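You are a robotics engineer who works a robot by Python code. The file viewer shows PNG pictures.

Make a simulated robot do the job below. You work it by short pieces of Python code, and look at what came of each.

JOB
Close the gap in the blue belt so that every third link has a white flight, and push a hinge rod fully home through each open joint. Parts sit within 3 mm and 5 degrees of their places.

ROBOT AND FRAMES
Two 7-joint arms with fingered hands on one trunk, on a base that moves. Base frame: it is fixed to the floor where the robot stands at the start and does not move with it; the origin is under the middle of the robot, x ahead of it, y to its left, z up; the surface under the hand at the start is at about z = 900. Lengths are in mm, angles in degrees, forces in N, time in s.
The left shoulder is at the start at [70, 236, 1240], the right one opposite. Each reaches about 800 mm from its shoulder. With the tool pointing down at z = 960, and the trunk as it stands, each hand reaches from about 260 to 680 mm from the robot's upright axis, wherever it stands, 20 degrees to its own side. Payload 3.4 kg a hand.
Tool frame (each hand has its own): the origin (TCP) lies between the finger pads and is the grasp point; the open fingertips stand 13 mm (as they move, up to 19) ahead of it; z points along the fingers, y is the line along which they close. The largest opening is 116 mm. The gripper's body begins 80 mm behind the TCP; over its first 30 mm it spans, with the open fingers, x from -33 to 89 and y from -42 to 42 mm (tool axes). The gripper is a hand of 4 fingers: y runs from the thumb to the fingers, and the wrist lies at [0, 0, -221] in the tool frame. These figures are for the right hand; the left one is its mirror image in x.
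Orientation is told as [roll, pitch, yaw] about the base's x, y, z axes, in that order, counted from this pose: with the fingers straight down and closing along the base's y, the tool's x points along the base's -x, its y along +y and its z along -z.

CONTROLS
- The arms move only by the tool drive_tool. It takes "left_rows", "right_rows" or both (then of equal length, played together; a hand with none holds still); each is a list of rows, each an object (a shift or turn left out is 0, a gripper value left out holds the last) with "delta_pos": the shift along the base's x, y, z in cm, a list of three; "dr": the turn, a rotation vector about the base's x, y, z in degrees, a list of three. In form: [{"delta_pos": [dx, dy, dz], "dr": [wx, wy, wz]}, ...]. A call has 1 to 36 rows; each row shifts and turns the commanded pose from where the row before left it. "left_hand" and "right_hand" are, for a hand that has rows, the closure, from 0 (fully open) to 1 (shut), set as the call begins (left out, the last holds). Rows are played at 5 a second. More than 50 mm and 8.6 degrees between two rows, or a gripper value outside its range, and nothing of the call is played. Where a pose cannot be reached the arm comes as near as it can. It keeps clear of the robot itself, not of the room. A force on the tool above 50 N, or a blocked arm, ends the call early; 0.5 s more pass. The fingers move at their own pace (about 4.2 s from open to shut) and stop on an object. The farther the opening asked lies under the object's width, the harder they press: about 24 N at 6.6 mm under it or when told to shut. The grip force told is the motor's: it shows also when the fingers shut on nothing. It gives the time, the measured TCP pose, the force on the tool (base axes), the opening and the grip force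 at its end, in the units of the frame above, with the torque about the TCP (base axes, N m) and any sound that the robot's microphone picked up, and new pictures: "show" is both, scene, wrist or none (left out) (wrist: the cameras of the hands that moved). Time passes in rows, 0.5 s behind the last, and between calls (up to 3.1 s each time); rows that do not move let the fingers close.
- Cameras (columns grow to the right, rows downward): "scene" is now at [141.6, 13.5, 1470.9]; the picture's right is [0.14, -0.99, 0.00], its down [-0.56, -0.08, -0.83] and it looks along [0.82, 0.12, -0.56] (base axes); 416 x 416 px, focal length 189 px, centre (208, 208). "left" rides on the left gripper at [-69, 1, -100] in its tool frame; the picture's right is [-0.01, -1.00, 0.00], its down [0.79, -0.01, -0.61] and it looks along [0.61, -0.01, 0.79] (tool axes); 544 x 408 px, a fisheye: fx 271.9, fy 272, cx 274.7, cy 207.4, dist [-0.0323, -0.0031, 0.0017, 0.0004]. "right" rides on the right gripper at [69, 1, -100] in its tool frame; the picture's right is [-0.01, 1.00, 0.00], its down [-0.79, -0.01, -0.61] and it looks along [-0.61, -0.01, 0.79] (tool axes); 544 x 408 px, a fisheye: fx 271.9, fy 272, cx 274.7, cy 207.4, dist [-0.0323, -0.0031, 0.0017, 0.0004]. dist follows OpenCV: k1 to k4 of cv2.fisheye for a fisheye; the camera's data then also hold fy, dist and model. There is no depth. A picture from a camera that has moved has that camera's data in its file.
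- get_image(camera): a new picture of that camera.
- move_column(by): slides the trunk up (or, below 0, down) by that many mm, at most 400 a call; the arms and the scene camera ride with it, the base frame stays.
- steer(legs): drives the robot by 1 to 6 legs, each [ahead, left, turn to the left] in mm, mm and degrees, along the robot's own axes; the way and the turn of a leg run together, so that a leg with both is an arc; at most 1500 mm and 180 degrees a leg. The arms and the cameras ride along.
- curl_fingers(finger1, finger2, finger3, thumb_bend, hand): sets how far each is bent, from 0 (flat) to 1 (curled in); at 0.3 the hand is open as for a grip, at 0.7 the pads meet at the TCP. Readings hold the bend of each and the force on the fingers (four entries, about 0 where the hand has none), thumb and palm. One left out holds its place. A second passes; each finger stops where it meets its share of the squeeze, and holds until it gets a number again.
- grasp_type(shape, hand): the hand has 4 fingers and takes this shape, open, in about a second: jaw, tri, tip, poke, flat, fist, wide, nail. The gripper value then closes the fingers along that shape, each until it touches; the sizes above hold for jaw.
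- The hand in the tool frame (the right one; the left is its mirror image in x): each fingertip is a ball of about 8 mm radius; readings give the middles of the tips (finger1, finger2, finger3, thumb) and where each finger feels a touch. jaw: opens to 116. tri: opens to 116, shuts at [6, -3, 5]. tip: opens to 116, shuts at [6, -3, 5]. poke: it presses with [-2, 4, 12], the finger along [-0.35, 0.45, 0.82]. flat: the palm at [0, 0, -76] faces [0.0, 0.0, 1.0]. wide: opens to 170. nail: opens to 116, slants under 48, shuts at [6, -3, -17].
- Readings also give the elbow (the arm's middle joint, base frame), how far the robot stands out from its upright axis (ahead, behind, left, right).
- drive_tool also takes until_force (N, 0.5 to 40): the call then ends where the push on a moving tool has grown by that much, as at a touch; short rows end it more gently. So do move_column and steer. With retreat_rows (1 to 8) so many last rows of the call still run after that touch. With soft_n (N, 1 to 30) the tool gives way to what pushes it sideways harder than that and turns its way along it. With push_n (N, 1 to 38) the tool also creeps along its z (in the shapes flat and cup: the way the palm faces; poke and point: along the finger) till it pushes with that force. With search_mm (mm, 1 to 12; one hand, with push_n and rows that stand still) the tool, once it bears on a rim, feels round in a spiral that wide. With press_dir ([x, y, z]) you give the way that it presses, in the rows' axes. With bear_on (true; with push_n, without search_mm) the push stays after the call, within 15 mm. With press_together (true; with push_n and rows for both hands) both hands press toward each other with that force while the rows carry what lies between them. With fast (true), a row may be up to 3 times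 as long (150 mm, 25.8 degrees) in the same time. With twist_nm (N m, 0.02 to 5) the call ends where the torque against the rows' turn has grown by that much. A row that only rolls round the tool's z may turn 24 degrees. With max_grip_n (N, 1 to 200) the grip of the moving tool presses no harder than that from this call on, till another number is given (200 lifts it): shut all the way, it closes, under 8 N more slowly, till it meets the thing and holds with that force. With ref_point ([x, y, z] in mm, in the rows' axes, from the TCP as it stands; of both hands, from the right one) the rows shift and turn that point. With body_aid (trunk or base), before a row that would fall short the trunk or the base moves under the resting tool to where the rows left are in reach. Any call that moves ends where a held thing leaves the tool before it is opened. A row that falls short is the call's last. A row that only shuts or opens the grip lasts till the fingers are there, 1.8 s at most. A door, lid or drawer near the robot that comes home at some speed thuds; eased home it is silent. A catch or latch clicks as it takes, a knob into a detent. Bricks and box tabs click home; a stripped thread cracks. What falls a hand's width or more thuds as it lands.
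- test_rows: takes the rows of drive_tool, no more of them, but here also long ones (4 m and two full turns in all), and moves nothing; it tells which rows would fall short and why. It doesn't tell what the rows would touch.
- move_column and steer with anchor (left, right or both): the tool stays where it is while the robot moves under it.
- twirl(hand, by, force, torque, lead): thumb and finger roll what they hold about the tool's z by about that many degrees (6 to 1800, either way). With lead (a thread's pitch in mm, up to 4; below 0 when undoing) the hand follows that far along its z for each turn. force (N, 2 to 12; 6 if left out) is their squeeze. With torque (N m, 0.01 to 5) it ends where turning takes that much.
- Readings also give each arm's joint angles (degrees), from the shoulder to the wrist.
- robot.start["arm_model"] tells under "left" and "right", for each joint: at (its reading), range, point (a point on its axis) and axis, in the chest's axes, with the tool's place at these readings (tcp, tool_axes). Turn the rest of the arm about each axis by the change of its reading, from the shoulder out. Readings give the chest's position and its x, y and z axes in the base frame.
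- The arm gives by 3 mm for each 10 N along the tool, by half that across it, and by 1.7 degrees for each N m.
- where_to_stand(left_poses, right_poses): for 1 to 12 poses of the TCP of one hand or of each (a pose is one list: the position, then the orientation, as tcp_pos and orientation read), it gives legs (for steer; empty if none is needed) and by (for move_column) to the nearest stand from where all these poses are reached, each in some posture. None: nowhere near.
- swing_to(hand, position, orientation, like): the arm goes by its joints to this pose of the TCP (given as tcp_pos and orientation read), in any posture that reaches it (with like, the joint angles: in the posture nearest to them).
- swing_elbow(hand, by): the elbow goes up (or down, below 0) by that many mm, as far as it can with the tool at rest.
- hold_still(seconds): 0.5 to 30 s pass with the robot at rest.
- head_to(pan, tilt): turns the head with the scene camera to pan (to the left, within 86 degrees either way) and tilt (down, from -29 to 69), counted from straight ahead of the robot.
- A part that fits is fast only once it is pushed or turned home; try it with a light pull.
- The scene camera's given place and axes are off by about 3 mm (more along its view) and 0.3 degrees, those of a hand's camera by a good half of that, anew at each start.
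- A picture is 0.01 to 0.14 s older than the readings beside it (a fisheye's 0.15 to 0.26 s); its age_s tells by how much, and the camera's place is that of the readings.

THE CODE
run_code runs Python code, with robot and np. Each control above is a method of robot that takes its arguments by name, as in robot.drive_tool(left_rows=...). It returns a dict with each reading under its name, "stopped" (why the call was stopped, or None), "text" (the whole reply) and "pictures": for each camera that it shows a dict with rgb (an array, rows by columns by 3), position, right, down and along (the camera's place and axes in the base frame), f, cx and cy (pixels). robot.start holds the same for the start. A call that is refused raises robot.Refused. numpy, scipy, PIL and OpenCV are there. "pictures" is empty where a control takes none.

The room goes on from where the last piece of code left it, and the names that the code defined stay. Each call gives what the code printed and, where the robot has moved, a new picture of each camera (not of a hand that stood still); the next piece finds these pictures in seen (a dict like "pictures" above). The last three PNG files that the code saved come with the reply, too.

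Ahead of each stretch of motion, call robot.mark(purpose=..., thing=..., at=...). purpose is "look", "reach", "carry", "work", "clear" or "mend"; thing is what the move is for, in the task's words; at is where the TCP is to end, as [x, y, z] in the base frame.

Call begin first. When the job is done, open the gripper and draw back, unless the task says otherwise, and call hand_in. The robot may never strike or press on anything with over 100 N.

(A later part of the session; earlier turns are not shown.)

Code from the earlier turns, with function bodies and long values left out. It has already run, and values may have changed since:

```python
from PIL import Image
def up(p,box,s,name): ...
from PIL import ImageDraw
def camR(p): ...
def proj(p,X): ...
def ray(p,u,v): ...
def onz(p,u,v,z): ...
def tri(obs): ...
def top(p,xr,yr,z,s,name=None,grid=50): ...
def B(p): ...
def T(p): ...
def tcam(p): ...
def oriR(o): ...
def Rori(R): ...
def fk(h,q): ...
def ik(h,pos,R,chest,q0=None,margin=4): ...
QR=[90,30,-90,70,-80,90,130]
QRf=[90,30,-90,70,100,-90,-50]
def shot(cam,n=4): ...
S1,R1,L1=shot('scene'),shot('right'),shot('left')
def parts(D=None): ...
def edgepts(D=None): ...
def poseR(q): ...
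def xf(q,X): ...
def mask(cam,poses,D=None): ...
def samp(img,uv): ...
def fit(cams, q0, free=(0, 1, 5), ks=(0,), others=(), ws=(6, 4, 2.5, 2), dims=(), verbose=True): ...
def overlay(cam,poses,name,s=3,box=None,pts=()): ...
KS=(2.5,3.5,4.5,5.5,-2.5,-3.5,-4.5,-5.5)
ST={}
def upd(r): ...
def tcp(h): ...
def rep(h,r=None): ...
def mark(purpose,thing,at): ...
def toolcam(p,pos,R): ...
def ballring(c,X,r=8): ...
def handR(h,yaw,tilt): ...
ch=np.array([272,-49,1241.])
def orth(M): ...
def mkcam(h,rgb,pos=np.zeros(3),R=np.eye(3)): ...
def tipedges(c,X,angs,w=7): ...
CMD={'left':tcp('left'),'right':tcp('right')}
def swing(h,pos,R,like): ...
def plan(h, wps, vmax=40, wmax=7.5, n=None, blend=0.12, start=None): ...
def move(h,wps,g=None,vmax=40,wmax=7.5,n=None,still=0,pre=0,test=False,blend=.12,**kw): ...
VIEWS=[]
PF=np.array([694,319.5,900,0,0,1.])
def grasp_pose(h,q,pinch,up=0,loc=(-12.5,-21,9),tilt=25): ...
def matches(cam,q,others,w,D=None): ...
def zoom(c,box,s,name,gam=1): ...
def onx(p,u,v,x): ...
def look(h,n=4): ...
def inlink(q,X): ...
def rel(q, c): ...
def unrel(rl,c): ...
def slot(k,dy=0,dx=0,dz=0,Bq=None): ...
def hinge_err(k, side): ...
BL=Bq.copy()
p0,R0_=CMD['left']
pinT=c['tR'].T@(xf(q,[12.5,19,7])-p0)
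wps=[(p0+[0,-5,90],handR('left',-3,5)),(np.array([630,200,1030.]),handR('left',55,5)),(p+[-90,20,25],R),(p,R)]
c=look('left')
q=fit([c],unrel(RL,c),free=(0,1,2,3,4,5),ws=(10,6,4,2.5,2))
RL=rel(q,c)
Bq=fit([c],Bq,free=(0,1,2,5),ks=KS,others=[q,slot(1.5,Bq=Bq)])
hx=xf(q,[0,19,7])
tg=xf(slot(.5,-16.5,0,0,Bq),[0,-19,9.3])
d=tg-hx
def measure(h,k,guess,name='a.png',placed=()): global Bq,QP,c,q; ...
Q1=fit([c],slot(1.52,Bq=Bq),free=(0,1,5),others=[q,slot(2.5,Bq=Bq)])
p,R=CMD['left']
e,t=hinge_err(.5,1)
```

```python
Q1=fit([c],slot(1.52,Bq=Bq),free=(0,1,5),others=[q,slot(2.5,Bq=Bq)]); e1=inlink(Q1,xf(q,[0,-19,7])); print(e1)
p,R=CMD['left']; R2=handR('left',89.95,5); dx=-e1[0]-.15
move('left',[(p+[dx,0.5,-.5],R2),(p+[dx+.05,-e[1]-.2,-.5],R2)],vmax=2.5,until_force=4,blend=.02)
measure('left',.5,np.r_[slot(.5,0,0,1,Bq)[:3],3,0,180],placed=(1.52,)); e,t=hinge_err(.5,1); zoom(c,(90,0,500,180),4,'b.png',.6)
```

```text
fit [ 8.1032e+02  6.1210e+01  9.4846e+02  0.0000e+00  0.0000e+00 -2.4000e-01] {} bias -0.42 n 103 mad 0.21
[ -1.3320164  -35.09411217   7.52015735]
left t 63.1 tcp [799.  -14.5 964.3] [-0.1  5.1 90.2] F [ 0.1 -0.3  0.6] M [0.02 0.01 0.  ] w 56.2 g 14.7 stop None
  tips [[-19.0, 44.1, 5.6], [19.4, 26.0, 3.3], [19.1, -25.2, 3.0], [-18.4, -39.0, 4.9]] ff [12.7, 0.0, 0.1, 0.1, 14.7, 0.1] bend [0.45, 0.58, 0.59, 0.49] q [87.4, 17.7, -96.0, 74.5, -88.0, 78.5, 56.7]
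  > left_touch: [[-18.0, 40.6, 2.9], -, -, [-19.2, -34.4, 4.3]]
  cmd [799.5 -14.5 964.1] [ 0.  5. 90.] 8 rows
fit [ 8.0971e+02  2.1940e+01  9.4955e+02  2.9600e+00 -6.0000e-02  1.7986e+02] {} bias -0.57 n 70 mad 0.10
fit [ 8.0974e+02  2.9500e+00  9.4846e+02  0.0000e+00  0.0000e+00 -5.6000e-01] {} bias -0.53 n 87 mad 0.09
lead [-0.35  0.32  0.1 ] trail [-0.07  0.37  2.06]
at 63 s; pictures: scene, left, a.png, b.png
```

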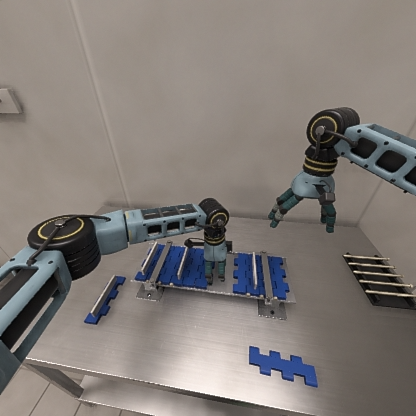

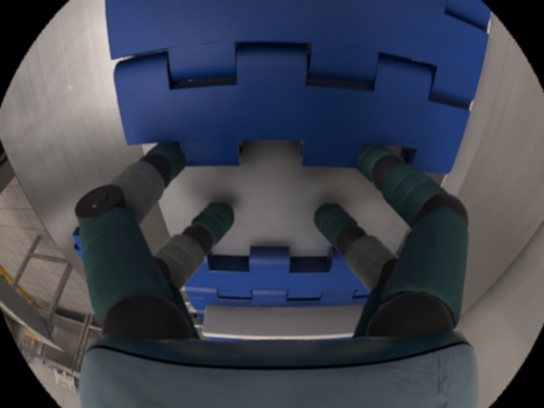

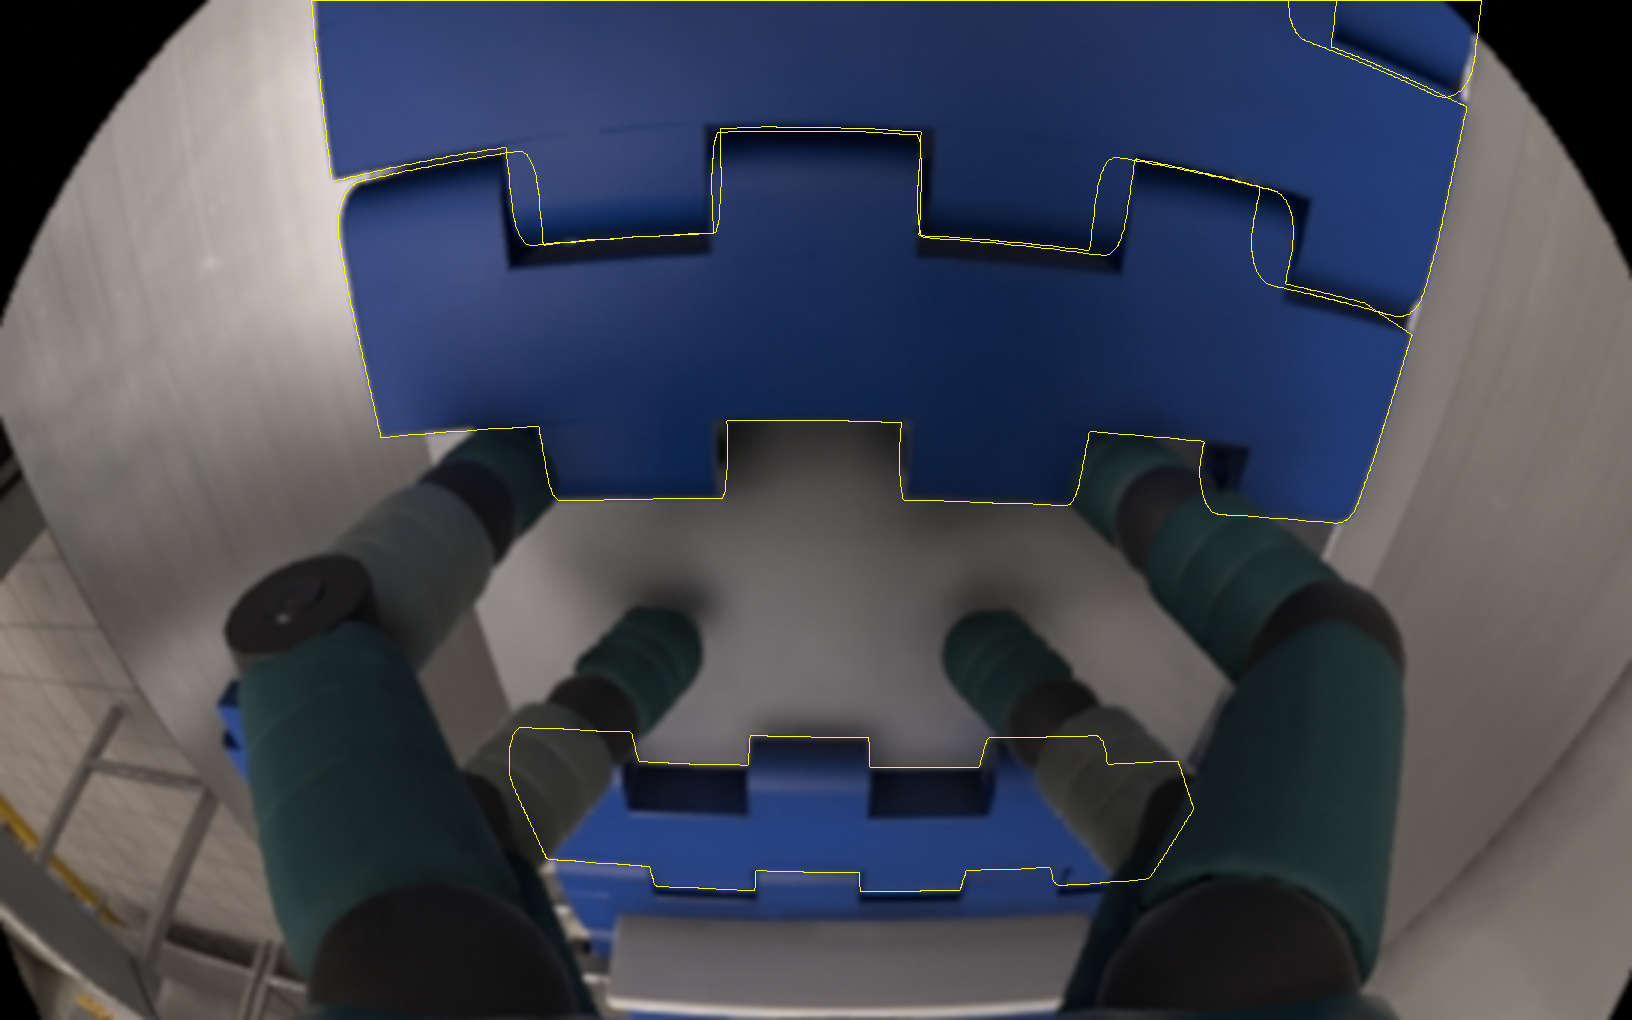

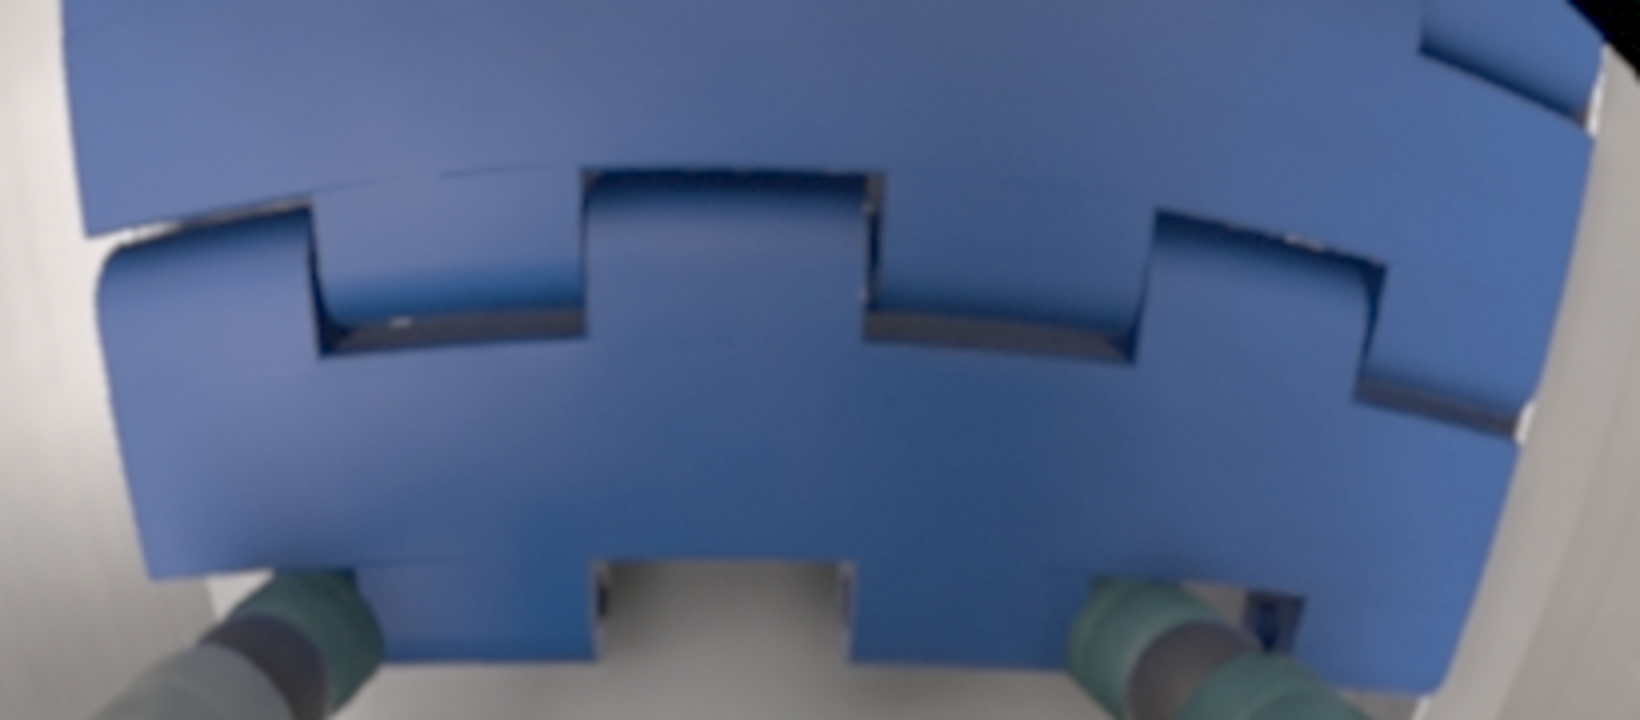

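```python
p,R=CMD['left']; mark('clear','plain link',p+[0,-5,28])
upd(robot.curl_fingers(finger1=.395,finger2=.41,finger3=.41,thumb_bend=.43,hand='left')); rep('left')
measure('left',.5,np.r_[slot(.5,0,0,0,Bq)[:3],0,0,180],placed=(1.52,)); e,t=hinge_err(.5,1); zoom(c,(90,0,500,180),4,'a.png',.6)
print(inlink(q,[c['tp']+c['tR']@t for t in c['tips']]).round(1))
```

```text
left t 64.6 tcp [799.4 -14.6 963.8] [-0.1  5.1 90.2] F [-0.3  0.2  0.7] M [-0.03  0.02  0.02] w 85.6 g 0.3 stop None
  tips [[-18.7, 51.9, 5.6], [18.9, 49.3, 4.3], [19.1, -48.1, 5.4], [-17.9, -49.2, 4.2]] ff [0.0, 0.1, 0.1, 0.0, 0.1, 0.0] bend [0.39, 0.42, 0.43, 0.44] q [87.3, 17.6, -96.0, 74.3, -88.0, 78.5, 56.7]
fit [ 8.1002e+02  2.2890e+01  9.4862e+02  4.2000e-01 -1.0000e-02  1.7986e+02] {} bias -0.04 n 67 mad 0.14
fit [ 8.0946e+02  2.6400e+00  9.4906e+02  0.0000e+00  0.0000e+00 -5.4000e-01] {} bias -0.52 n 133 mad 0.16
lead [ 0.23  1.3  -0.58] trail [ 0.5   1.31 -0.3 ]
[[ 62.4  19.7   8. ]
 [ 59.6  57.   12.3]
 [-37.8  56.7  11.4]
 [-38.7  19.8   9.6]]
at 65 s; pictures: scene, left, a.png
```

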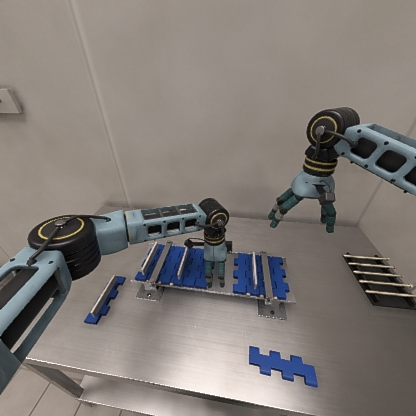

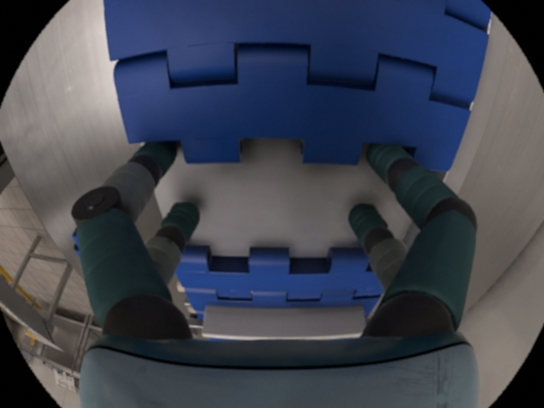

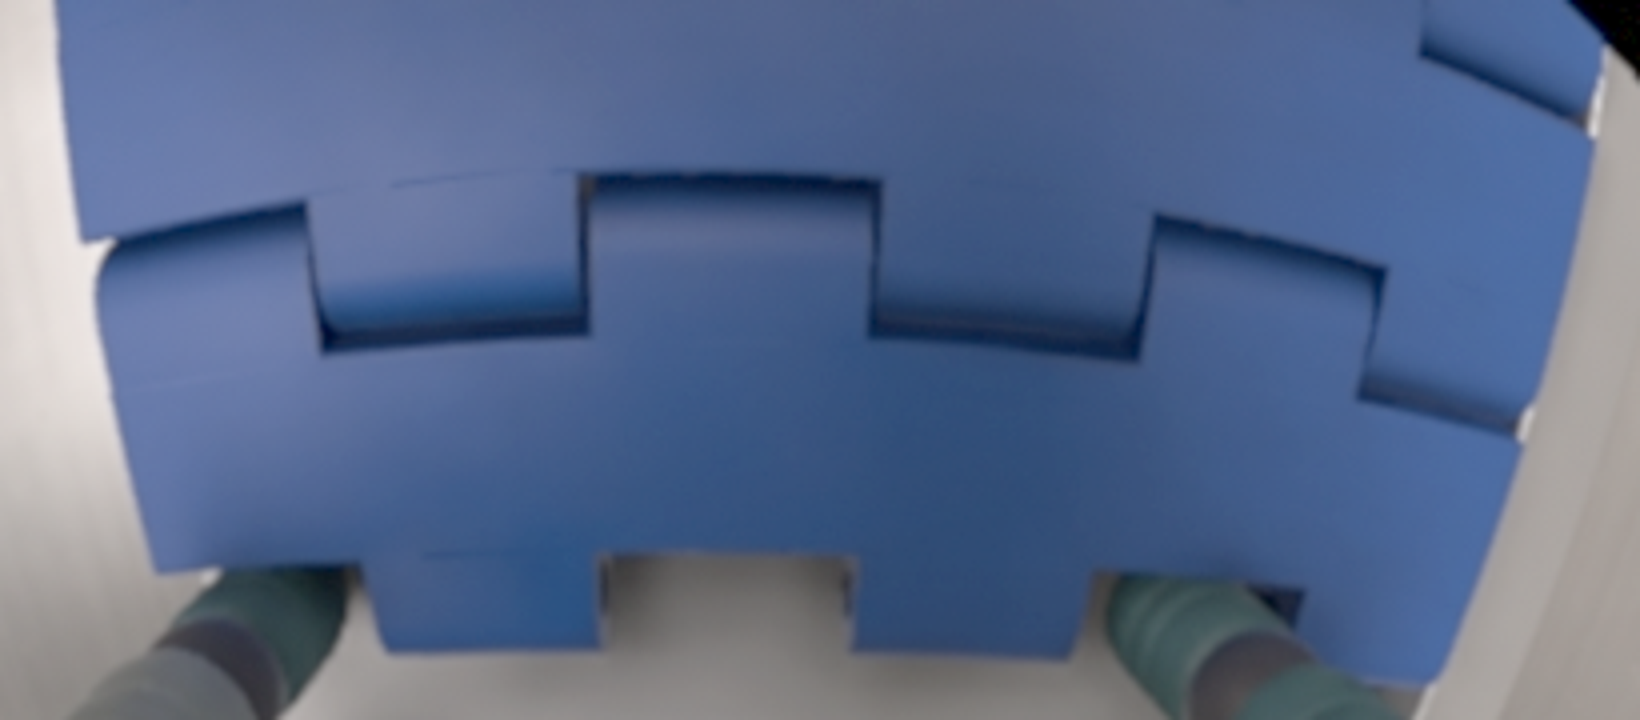

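```python
def flight_lines(c,q,h,L=62,w=2.5):
    out=[]
    for y in(-w,w):
        pts=[[-L,y,14]]+[[x,y,14+h] for x in np.linspace(-L,L,15)]+[[x,y,14] for x in np.linspace(L,-L,15)]
        out.append(proj(c,xf(q,pts)))
    return out
def draw(c,lines,name,s=3,box=None,gam=1):
    h,w=c['rgb'].shape[:2]; box=box or (0,0,w,h)
    im=Image.fromarray((255*(c['rgb']/255.)**gam).astype(np.uint8)).crop(box); im=im.resize((im.width*s,im.height*s),Image.BICUBIC); d=ImageDraw.Draw(im)
    for l in lines: d.line([tuple(x) for x in (np.array(l)+.5-box[:2])*s-.5],fill=(255,0,0))
    im.save(name)
for i,v in enumerate(VIEWS): print(i,v['tp'].round(),Rori(v['tR']).round())
v=VIEWS[9]; b9=fit([v],BL,free=(0,1,2,5),ks=KS); draw(v,flight_lines(v,slot(2.5,Bq=b9),35),'a.png',4,(140,0,440,100))
v=VIEWS[8]; b9=fit([v],BL,free=(0,1,2,5),ks=KS); draw(v,flight_lines(v,slot(-3.5,Bq=b9),35)+flight_lines(v,slot(2.5,Bq=b9),35),'b.png',3,(120,0,470,340))
draw(L1,flight_lines(L1,fit([L1],PF,free=(0,1,2,5)),35),'c.png',6,(160,0,260,130))
```

```text
0 [ 643.  137. 1085.] [-0. 25. 16.]
1 [590. 147. 943.] [ 0.  5. 16.]
2 [586. 150. 916.] [ 0.  5. 16.]
3 [588. 151. 915.] [ 0.  5. 16.]
4 [588. 151. 945.] [ 0.  5. 16.]
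5 [799.   4. 999.] [-0.  5. 90.]
6 [797.   7. 965.] [-0.  5. 90.]
7 [798.  25. 964.] [ 0.  5. 90.]
8 [ 798.   17. 1009.] [-0.  5. 90.]
9 [ 799.    8. 1000.] [  0. -20.  90.]
10 [799.  14. 990.] [ -0. -18.  90.]
11 [799.   4. 967.] [ 0.  5. 90.]
12 [800.  24. 964.] [-0.  5. 90.]
13 [800.  24. 964.] [ 0.  5. 90.]
14 [800.  23. 964.] [-0.  5. 90.]
15 [593. 548. 941.] [-0.  5. -7.]
16 [594. 546. 914.] [-0.  5. -7.]
17 [594. 546. 914.] [-0.  5. -7.]
18 [ 798.  -32. 1006.] [-0.  5. 90.]
19 [800. -30. 964.] [-0.  5. 90.]
20 [798. -30. 965.] [-0.  5. 90.]
21 [799. -15. 964.] [-0.  5. 90.]
22 [799. -15. 964.] [-0.  5. 90.]
fit [ 8.0933e+02  5.2200e+00  9.5010e+02  0.0000e+00  0.0000e+00 -2.8000e-01] {} bias -0.60 n 185 mad 0.15
fit [ 8.0940e+02  3.2800e+00  9.5214e+02  0.0000e+00  0.0000e+00 -2.0000e-01] {} bias -0.54 n 321 mad 0.17
fit [695.02 319.79 898.6    0.     0.     1.47] {} bias -0.41 n 232 mad 0.11
at 65 s; pictures: a.png, b.png, c.png
```

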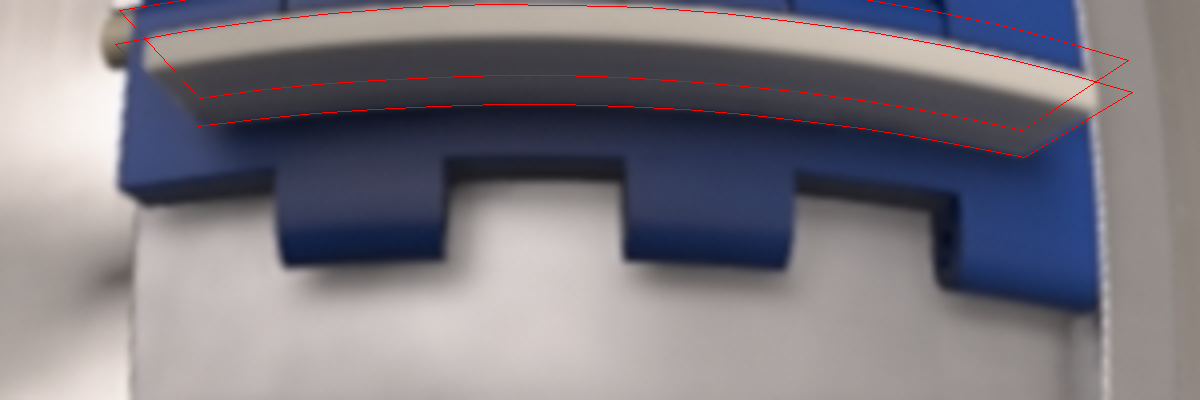

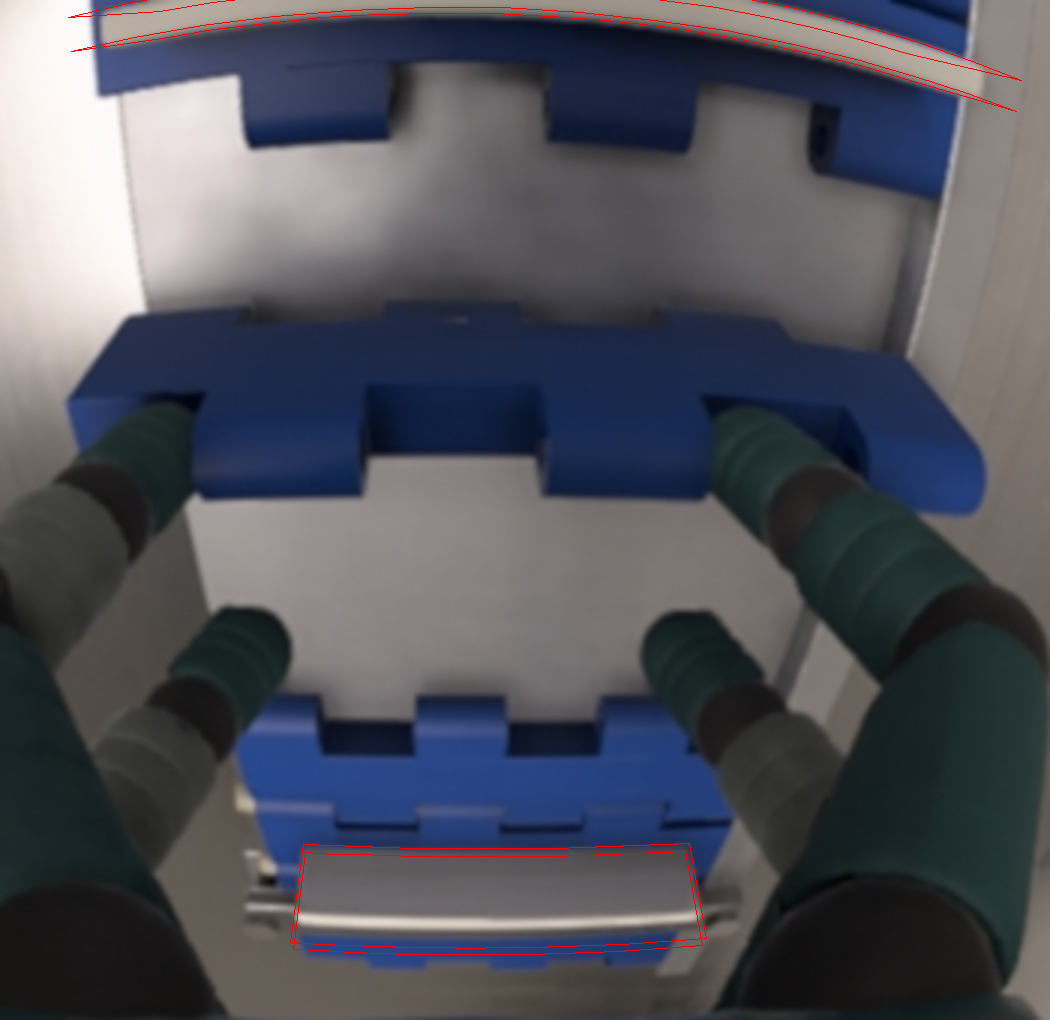

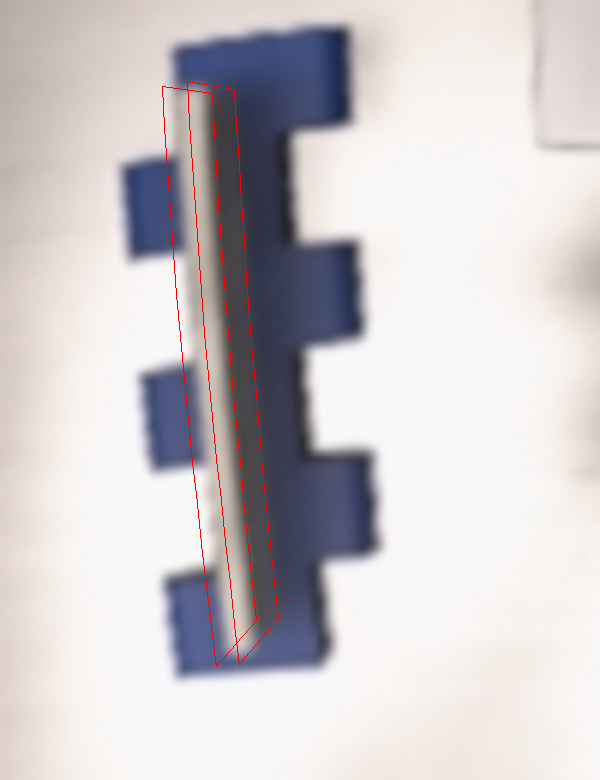

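```python
BL=np.array([809.6,3.5,949,0,0,-.25])
p,R=CMD['left']; PF=np.array([693.5,319.5,898.6,0,0,1.4])
move('left',[(p+[0,-3,8],R),(p+[0,-5,28],R)],vmax=16)
RgF=handR('left',PF[5],0); pgF=xf(PF,[0,0,33])
mark('reach','link with the white flight',pgF)
wps=[(p+[-30,20,75],handR('left',80,5)),(pgF+[0,-60,110],handR('left',12,0)),(pgF+[0,0,45],RgF)]
move('left',wps,g=.7,vmax=40)
c=look('left'); PF=fit([c],PF,free=(0,1,2,5),ws=(10,6,4,2.5,2)); overlay(c,[PF],'a.png',2,(0,0,544,340))
P1=np.array([595,-192,899,0,0,-93.6])
pg,Rg=grasp_pose('right',P1,[19,0,5],140,loc=(12.5,20,9.2),tilt=22)
for q0 in (QR,QRf):
    for pp,RR in((pg,Rg),(pg-[0,0,140],Rg),(np.array([823,-15,970.]),handR('right',90,22)),(np.array([823,0,1020.]),handR('right',90,22))):
        qq,e=ik('right',pp,RR,ch,q0); print(pp.round(),qq.round(),round(e,1))
```

```text
left t 65.7 tcp [801.1 -19.8 993. ] [-0.1  5.1 90.2] F [ 0.3 -0.5 -0.2] M [ 0.01 -0.   -0.02] w 85.5 g 0.1 stop None
  tips [[-18.9, 53.6, 4.6], [19.3, 50.1, 5.7], [19.8, -50.1, 5.0], [-18.0, -46.8, 3.8]] ff [0.1, 0.0, 0.0, 0.1, 0.1, 0.0] bend [0.39, 0.41, 0.41, 0.44] q [89.9, 17.1, -94.4, 74.5, -86.4, 81.4, 57.3]
  cmd [799.5 -19.5 992.1] [ 0.  5. 90.] 3 rows
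left t 69.9 tcp [692.2 319.7 978.1] [0.  0.1 1.5] F [-0.   0.3  0.8] M [ 0.01 -0.   -0.01] w 34.8 g 0.1 stop None
  tips [[-19.2, 24.7, 5.3], [19.1, 25.4, 5.1], [18.9, -25.0, 5.0], [-19.3, -26.5, 3.7]] ff [0.0, 0.0, 0.0, 0.0, 0.1, 0.0] bend [0.58, 0.58, 0.58, 0.57] q [88.0, 79.4, -94.7, 110.4, -92.7, 83.9, -57.4]
  cmd [693.5 319.5 976.6] [0.  0.  1.4] 14 rows
fit [692.46 319.9  898.78   0.     0.     1.59] {} bias -0.42 n 217 mad 0.17
[ 630. -207. 1060.] [  58.   49.  -52.  140. -113.  111.  168.] 19.1
[ 630. -207.  920.] [  35.   54.  -66.  140. -148.   94.  168.] 0.0
[823. -15. 970.] [ 80.  12. -86.  62. -85.  70.  48.] 0.0
[ 823.    0. 1020.] [ 85.  10. -84.  62. -83.  75.  50.] 0.0
[ 630. -207. 1060.] [ 94.  54. -87. 140.  78. -94.  -1.] 16.5
[ 630. -207.  920.] [  71.   56. -100.  140.   41.  -82.    3.] 0.0
[823. -15. 970.] [  80.   12.  -86.   62.   95.  -70. -132.] 0.0
[ 823.    0. 1020.] [  85.   10.  -84.   62.   97.  -75. -130.] 0.0
at 70 s; pictures: scene, left, a.png
```

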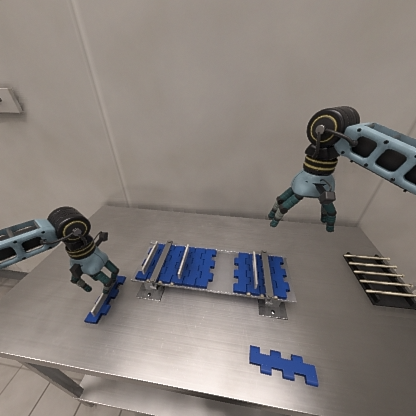

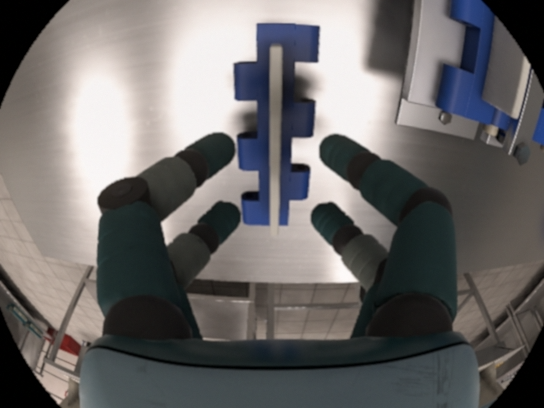

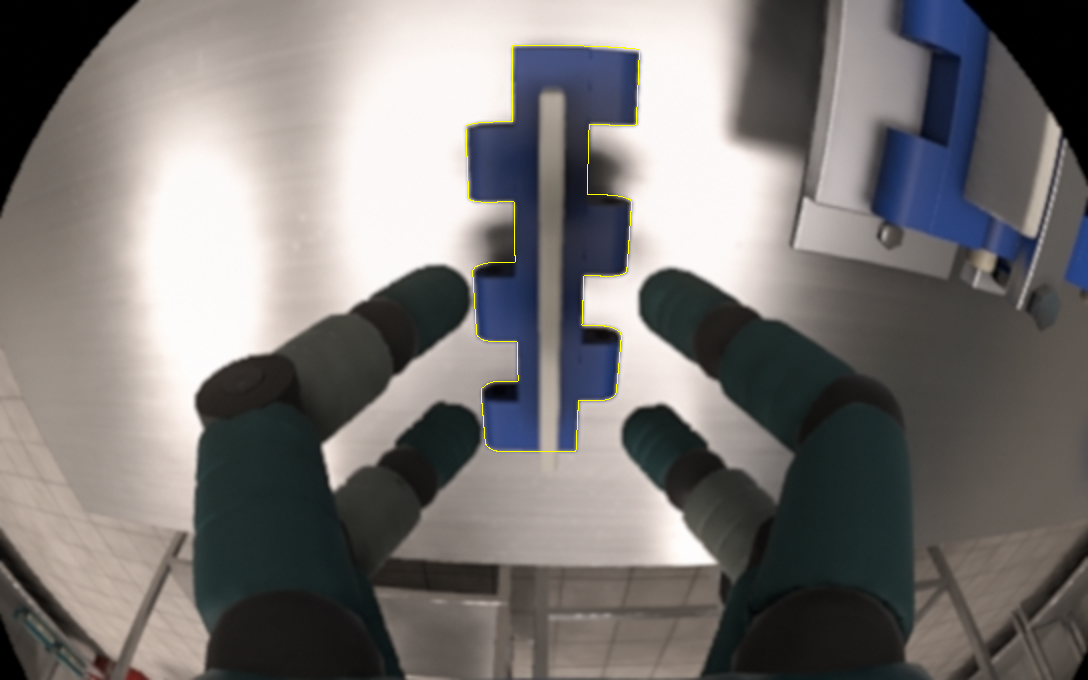

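```python
pg,Rg=grasp_pose('right',P1,[19,0,5],0,loc=(12.5,20,9.2),tilt=10)
pp=pg+[25,0,170]
for x in (pg,pp):
    qq,e=ik('right',x,Rg,ch,QRf); print(qq.round(),e)
q0=np.array(ST['right_joint angles'])
print([ (fk('right',q0+(qq-q0)*f)[0]+ch).round().tolist() for f in np.linspace(0,1,7)])
mark('reach','plain link',pg)
try: swing('right',pp,Rg,qq)
except robot.Refused as ex: print('refused',ex)
```

```text
[ 76.  55. -99. 132.  60. -80.  -5.] 0.005684316896103478
[ 98.  54. -86. 130.  91. -94. -11.] 0.003761598178736893
[[810.0, -215.0, 1181.0], [784.0, -62.0, 1220.0], [774.0, 12.0, 1326.0], [820.0, -4.0, 1385.0], [864.0, -59.0, 1323.0], [813.0, -123.0, 1182.0], [657.0, -207.0, 1086.0]]
right t 74.7 tcp [ 656.  -207.1 1086.2] [  0.1 -10.1  -3.6] F [ 0.7  0.6 -0.3] M [ 0.02 -0.04  0.  ] w 116.0 g 0.0 stop None
  tips [[19.2, 66.0, 5.2], [-19.6, 66.3, 4.0], [-19.2, -65.7, 5.0], [19.5, -66.4, 5.3]] ff [0.0, 0.1, 0.1, 0.1, 0.0, 0.0] bend [0.3, 0.3, 0.3, 0.3] q [96.2, 54.4, -83.0, 130.5, 90.6, -94.9, -10.4]
at 75 s; pictures: scene, right
```

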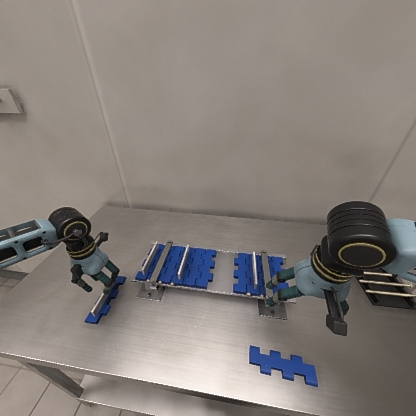

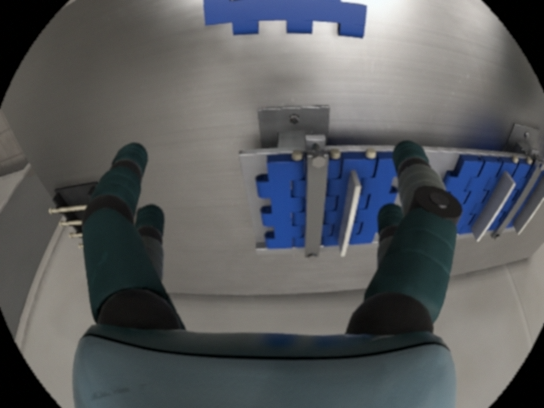

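```python
c=look('right'); fit([c],P1,free=(0,1,2,5),ws=(10,6,4,2.5,2)); P1=fit([c],P1,ws=(10,6,4,2.5,2))
pg,Rg=grasp_pose('right',P1,[19,0,5],26,loc=(12.5,20,9.2),tilt=10)
move('right',[(pg,Rg)],g=.27,vmax=25,still=1)
c=look('right'); P1=fit([c],P1,free=(0,1,2,5),ws=(10,6,4,2.5,2)); overlay(c,[P1],'a.png',3,(0,0,544,340),pts=[c['tp']+c['tR']@t for t in c['tips']])
print(inlink(P1,[c['tp']+c['tR']@t for t in c['tips']]).round(1))
```

```text
fit [ 593.43 -189.25  900.16    0.      0.    -93.04] {} bias -0.49 n 130 mad 0.14
fit [ 593.48 -189.21  899.      0.      0.    -93.02] {} bias -0.34 n 130 mad 0.16
right t 76.6 tcp [ 630.8 -204.3  940.5] [ -0.1 -10.   -3.3] F [-1.  -0.5 -0.8] M [-0.01 -0.03  0.01] w 84.5 g 0.0 stop None
  tips [[19.3, 50.1, 5.6], [-18.5, 49.5, 5.2], [-18.8, -50.4, 5.3], [19.2, -50.1, 5.1]] ff [0.0, 0.0, 0.1, 0.0, 0.0, 0.0] bend [0.41, 0.41, 0.41, 0.41] q [80.8, 55.2, -98.4, 134.9, 64.7, -81.7, -4.3]
  cmd [ 630.6 -203.7  942.4] [  0. -10.  -3.] 8 rows
fit [ 593.45 -188.06  896.7     0.      0.    -93.43] {} bias -0.39 n 202 mad 0.14
[[-36.7  19.9  36.8]
 [-36.2  57.   43.7]
 [ 63.7  57.6  43.9]
 [ 63.5  20.1  37.4]]
at 77 s; pictures: scene, right, a.png
```

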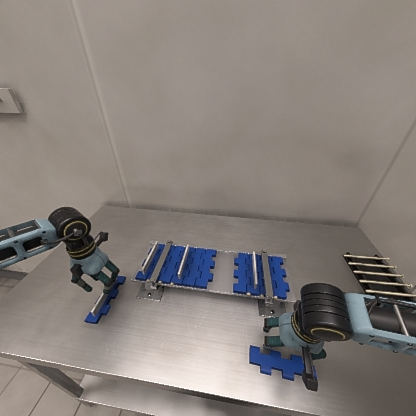

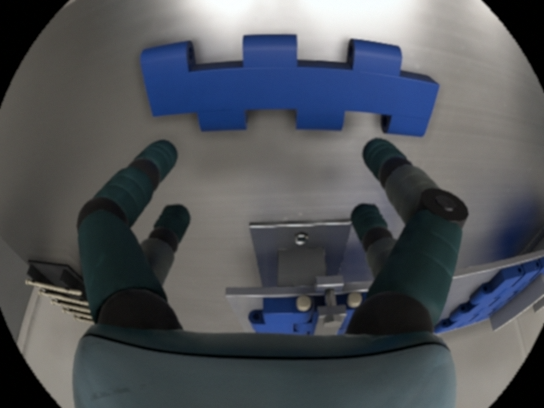

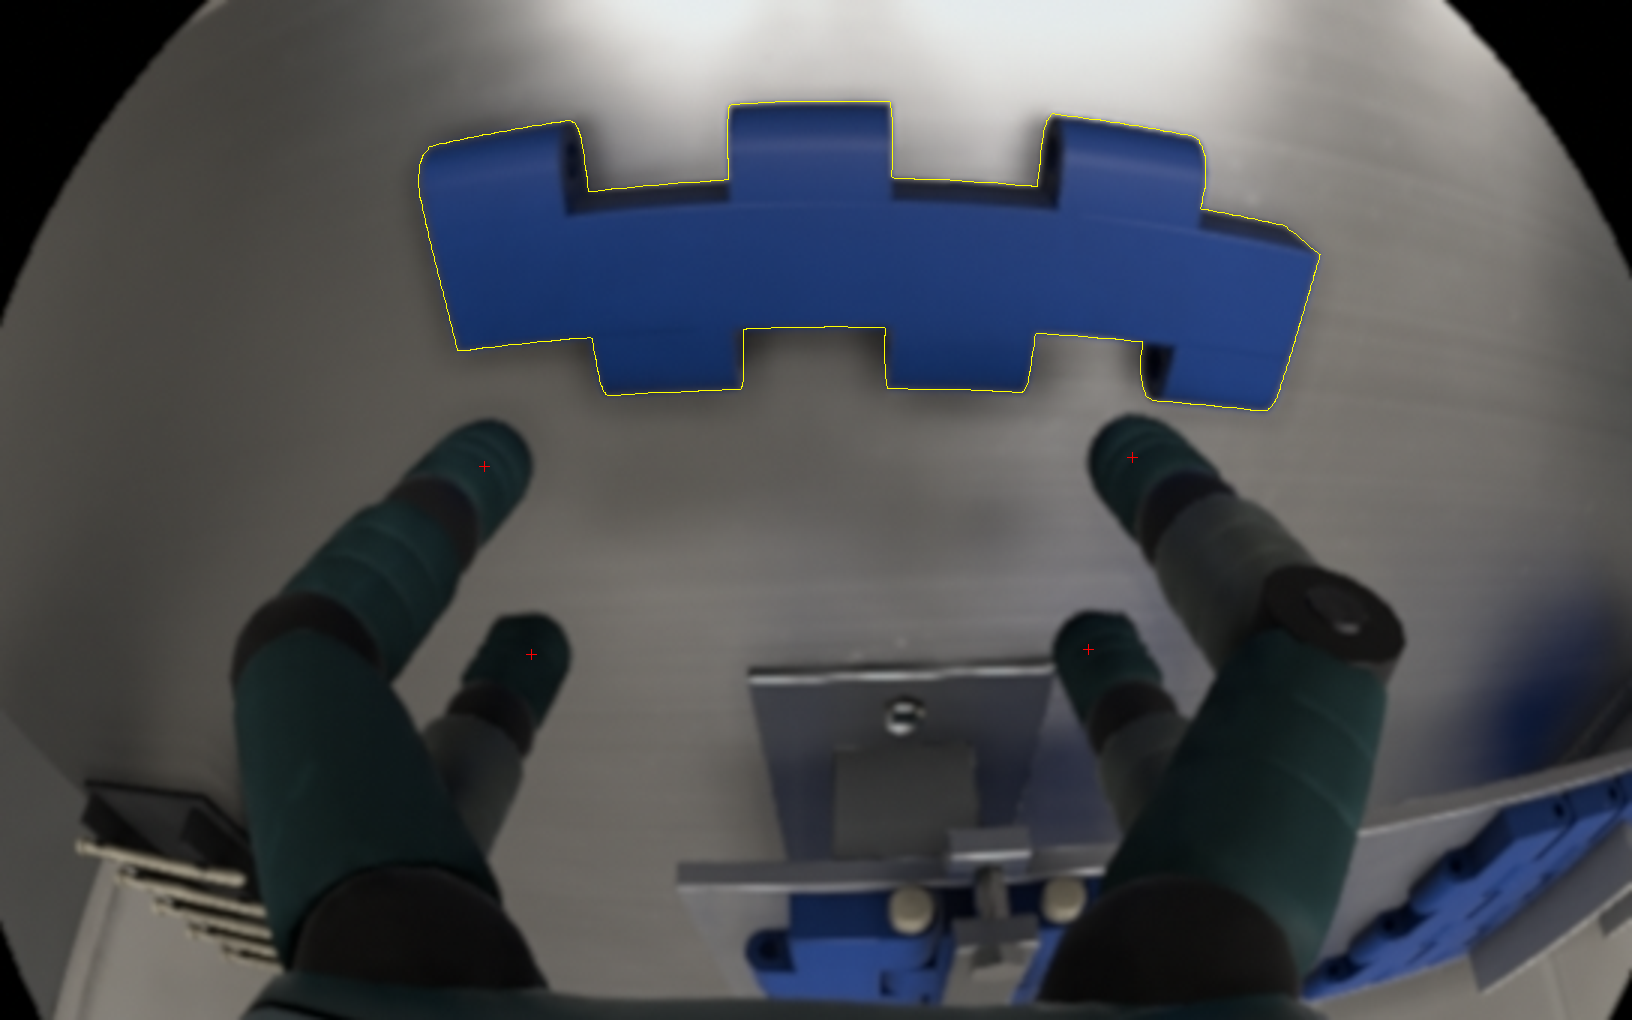

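```python
pg,Rg=grasp_pose('right',P1,[19.2,0,5.3],0,loc=(12.5,20.2,10.2),tilt=10)
move('right',[(pg+[0,0,14],Rg),(pg,Rg)],vmax=9,until_force=4)
c=look('right'); q=fit([c],P1,free=(0,1,2,5)); tl=inlink(q,[c['tp']+c['tR']@t for t in c['tips']]); print(tl.round(1))
zoom(c,(90,20,500,260),4,'a.png',.6)
```

```text
right t 78.0 tcp [ 630.1 -202.8  916.6] [ -0.1 -10.   -3.3] F [ 1.2 -0.2  0.8] M [ 0.03  0.01 -0.02] w 84.5 g 0.0 stop None
  tips [[19.3, 50.1, 5.6], [-18.5, 49.5, 5.2], [-18.8, -50.4, 5.3], [19.2, -50.1, 5.1]] ff [1.2, 0.0, 0.0, 0.0, 0.6, 0.1] bend [0.41, 0.41, 0.41, 0.41] q [77.8, 54.2, -100.5, 133.0, 60.3, -79.4, -3.8]
  > right_touch: [[23.5, 55.0, 9.4], -, -, [23.6, -54.8, 9.8]]
  cmd [ 630.8 -202.8  915.5] [ -0.  -10.   -3.4] 4 rows
fit [ 593.8  -187.82  896.02    0.      0.    -93.41] {} bias -0.37 n 185 mad 0.14
[[-37.3  19.7  10.5]
 [-36.8  56.9  17.4]
 [ 63.1  57.4  17.6]
 [ 62.9  19.9  11.2]]
at 78 s; pictures: scene, right, a.png
```

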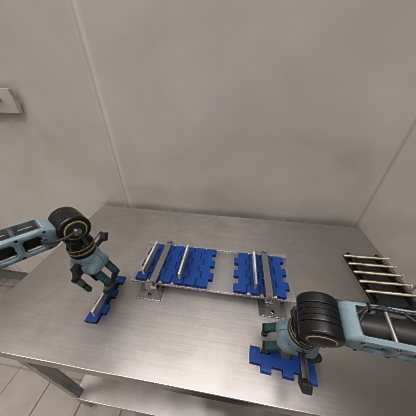

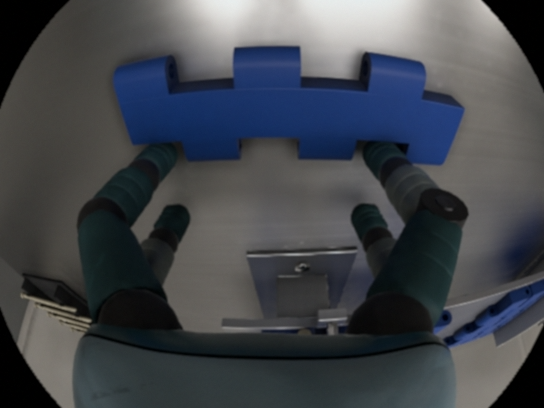

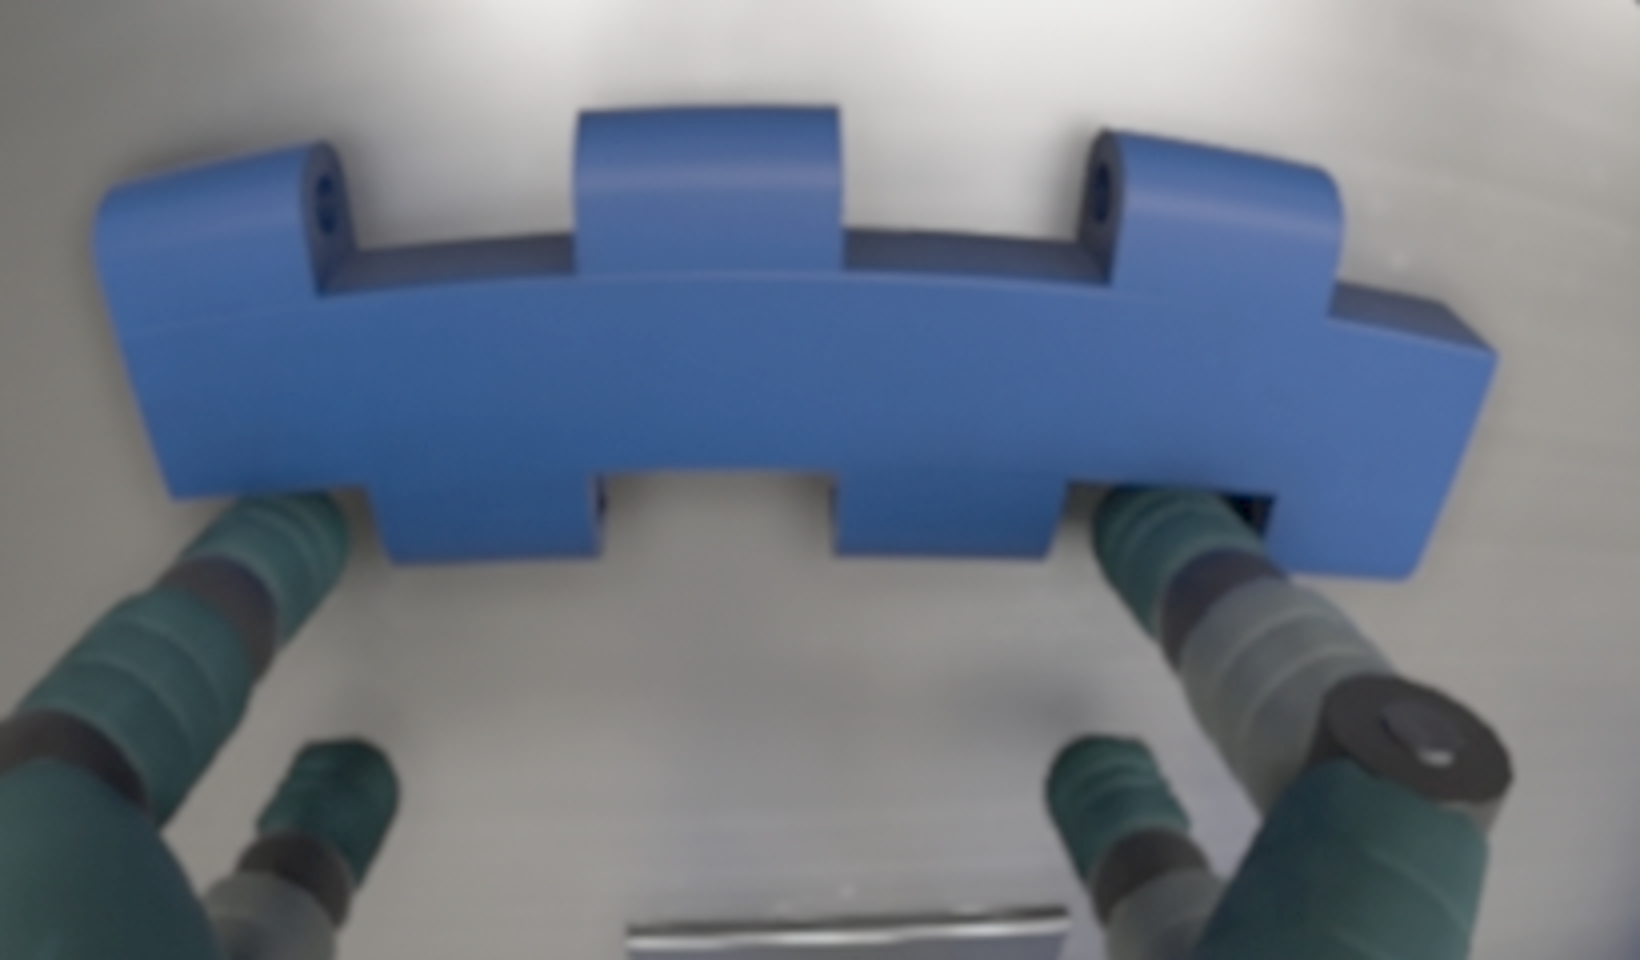

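```python
p,R=CMD['right']
move('right',[(p+[0,0,.6],R)],g=.64,still=8,max_grip_n=15)
c=look('right'); q=fit([c],q,free=(0,1,2,3,4,5)); print(inlink(q,[c['tp']+c['tR']@t for t in c['tips']]).round(1))
```

```text
right t 80.6 tcp [ 629.2 -203.4  916.6] [ 0.  -9.9 -3.3] F [ 0.8 -0.2  3.9] M [0.06 0.08 0.01] w 51.0 g 14.6 stop None
  tips [[18.1, 43.2, 4.5], [-19.4, 10.3, -0.9], [-19.0, -10.1, -0.9], [19.0, -39.6, 4.5]] ff [19.1, 0.0, 0.0, 0.1, 19.4, 0.1] bend [0.46, 0.7, 0.7, 0.48] q [77.8, 54.2, -100.5, 133.0, 60.5, -79.4, -3.9]
  > right_touch: [[19.1, 40.2, 3.4], -, -, [18.1, -35.2, 4.7]]
  cmd [ 630.8 -202.8  916.1] [ -0.  -10.   -3.4] 9 rows
fit [ 5.9460e+02 -1.8631e+02  9.0033e+02  1.8800e+00 -5.0000e-02 -9.3310e+01] {} bias -0.35 n 180 mad 0.15
[[-28.8  20.3   7.5]
 [  4.1  56.7  18.1]
 [ 24.5  56.3  18. ]
 [ 54.   19.4   7.3]]
at 81 s; pictures: scene, right
```

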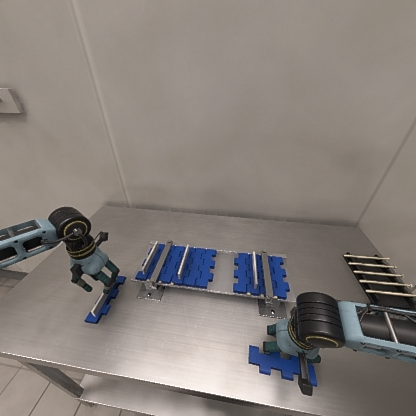

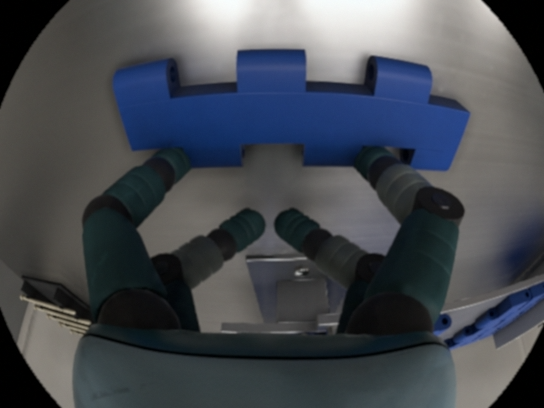

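```python
RL=rel(q,c); p0,R0_=CMD['right']; pinT=c['tR'].T@(xf(q,[12.5,19,7])-p0); Bq=BL.copy()
R=handR('right',89.7,22); p=xf(slot(-1.5,18,-1,0,Bq),[12.5,19,52])-R@pinT
mark('carry','plain link',p+[0,-18,-43])
wps=[(p0+[5,5,80],handR('right',2,10)),(np.array([680,-70,1040.]),handR('right',70,16)),(p+[-50,0,20],R),(p,R)]
move('right',wps,test=True)
move('right',wps,vmax=40)
c=look('right'); g=unrel(RL,c); pinW=c['tp']+c['tR']@pinT; g[3]=22; g[:3]=0; g[:3]=pinW-xf(g,[12.5,19,7])
q=fit([c],g,free=(0,1,2,3,4,5),ws=(10,6,4,2.5,2)); RL=rel(q,c)
Bq=fit([c],Bq,free=(0,1,2,5),ks=KS+(1.52,.53),others=[q],ws=(10,6,4,2.5,2))
overlay(c,[q,slot(.53,Bq=Bq),slot(-2.5,Bq=Bq)],'a.png',3,(0,0,544,340))
```

```text
17 every row is in reach
right fingertips at the last pose, as now bent (base frame): [[767.0, 147.0, 1001.0], [792.0, 186.0, 1020.0], [812.0, 190.0, 1020.0], [848.0, 163.0, 1002.0]]
right t 84.6 tcp [ 822.2   -1.8 1011.5] [  0.3 -22.1  89.7] F [-0.5  0.1 -1.3] M [-0.01  0.   -0.01] w 50.7 g 14.6 stop None
  tips [[18.1, 43.2, 4.5], [-19.4, 10.3, -0.9], [-19.0, -10.1, -0.9], [19.0, -39.6, 4.5]] ff [18.2, 0.0, 0.0, 0.0, 18.9, 0.0] bend [0.46, 0.7, 0.7, 0.48] q [83.3, 10.7, -82.8, 63.6, 95.3, -75.0, -128.9]
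  > right_touch: [[17.9, 38.6, 3.0], -, -, [18.3, -34.7, 3.0]]
  cmd [ 8.2300e+02 -3.0000e-01  1.0128e+03] [ -0.  -22.   89.7] 17 rows
fit [ 8.0836e+02 -2.9970e+01  9.8630e+02  2.6630e+01  3.1000e-01 -2.1000e-01] {} bias -0.42 n 131 mad 0.15
fit [ 8.1334e+02  3.6400e+00  9.4973e+02  0.0000e+00  0.0000e+00 -6.7000e-01] {} bias -0.70 n 131 mad 0.24
at 85 s; pictures: scene, right, a.png
```

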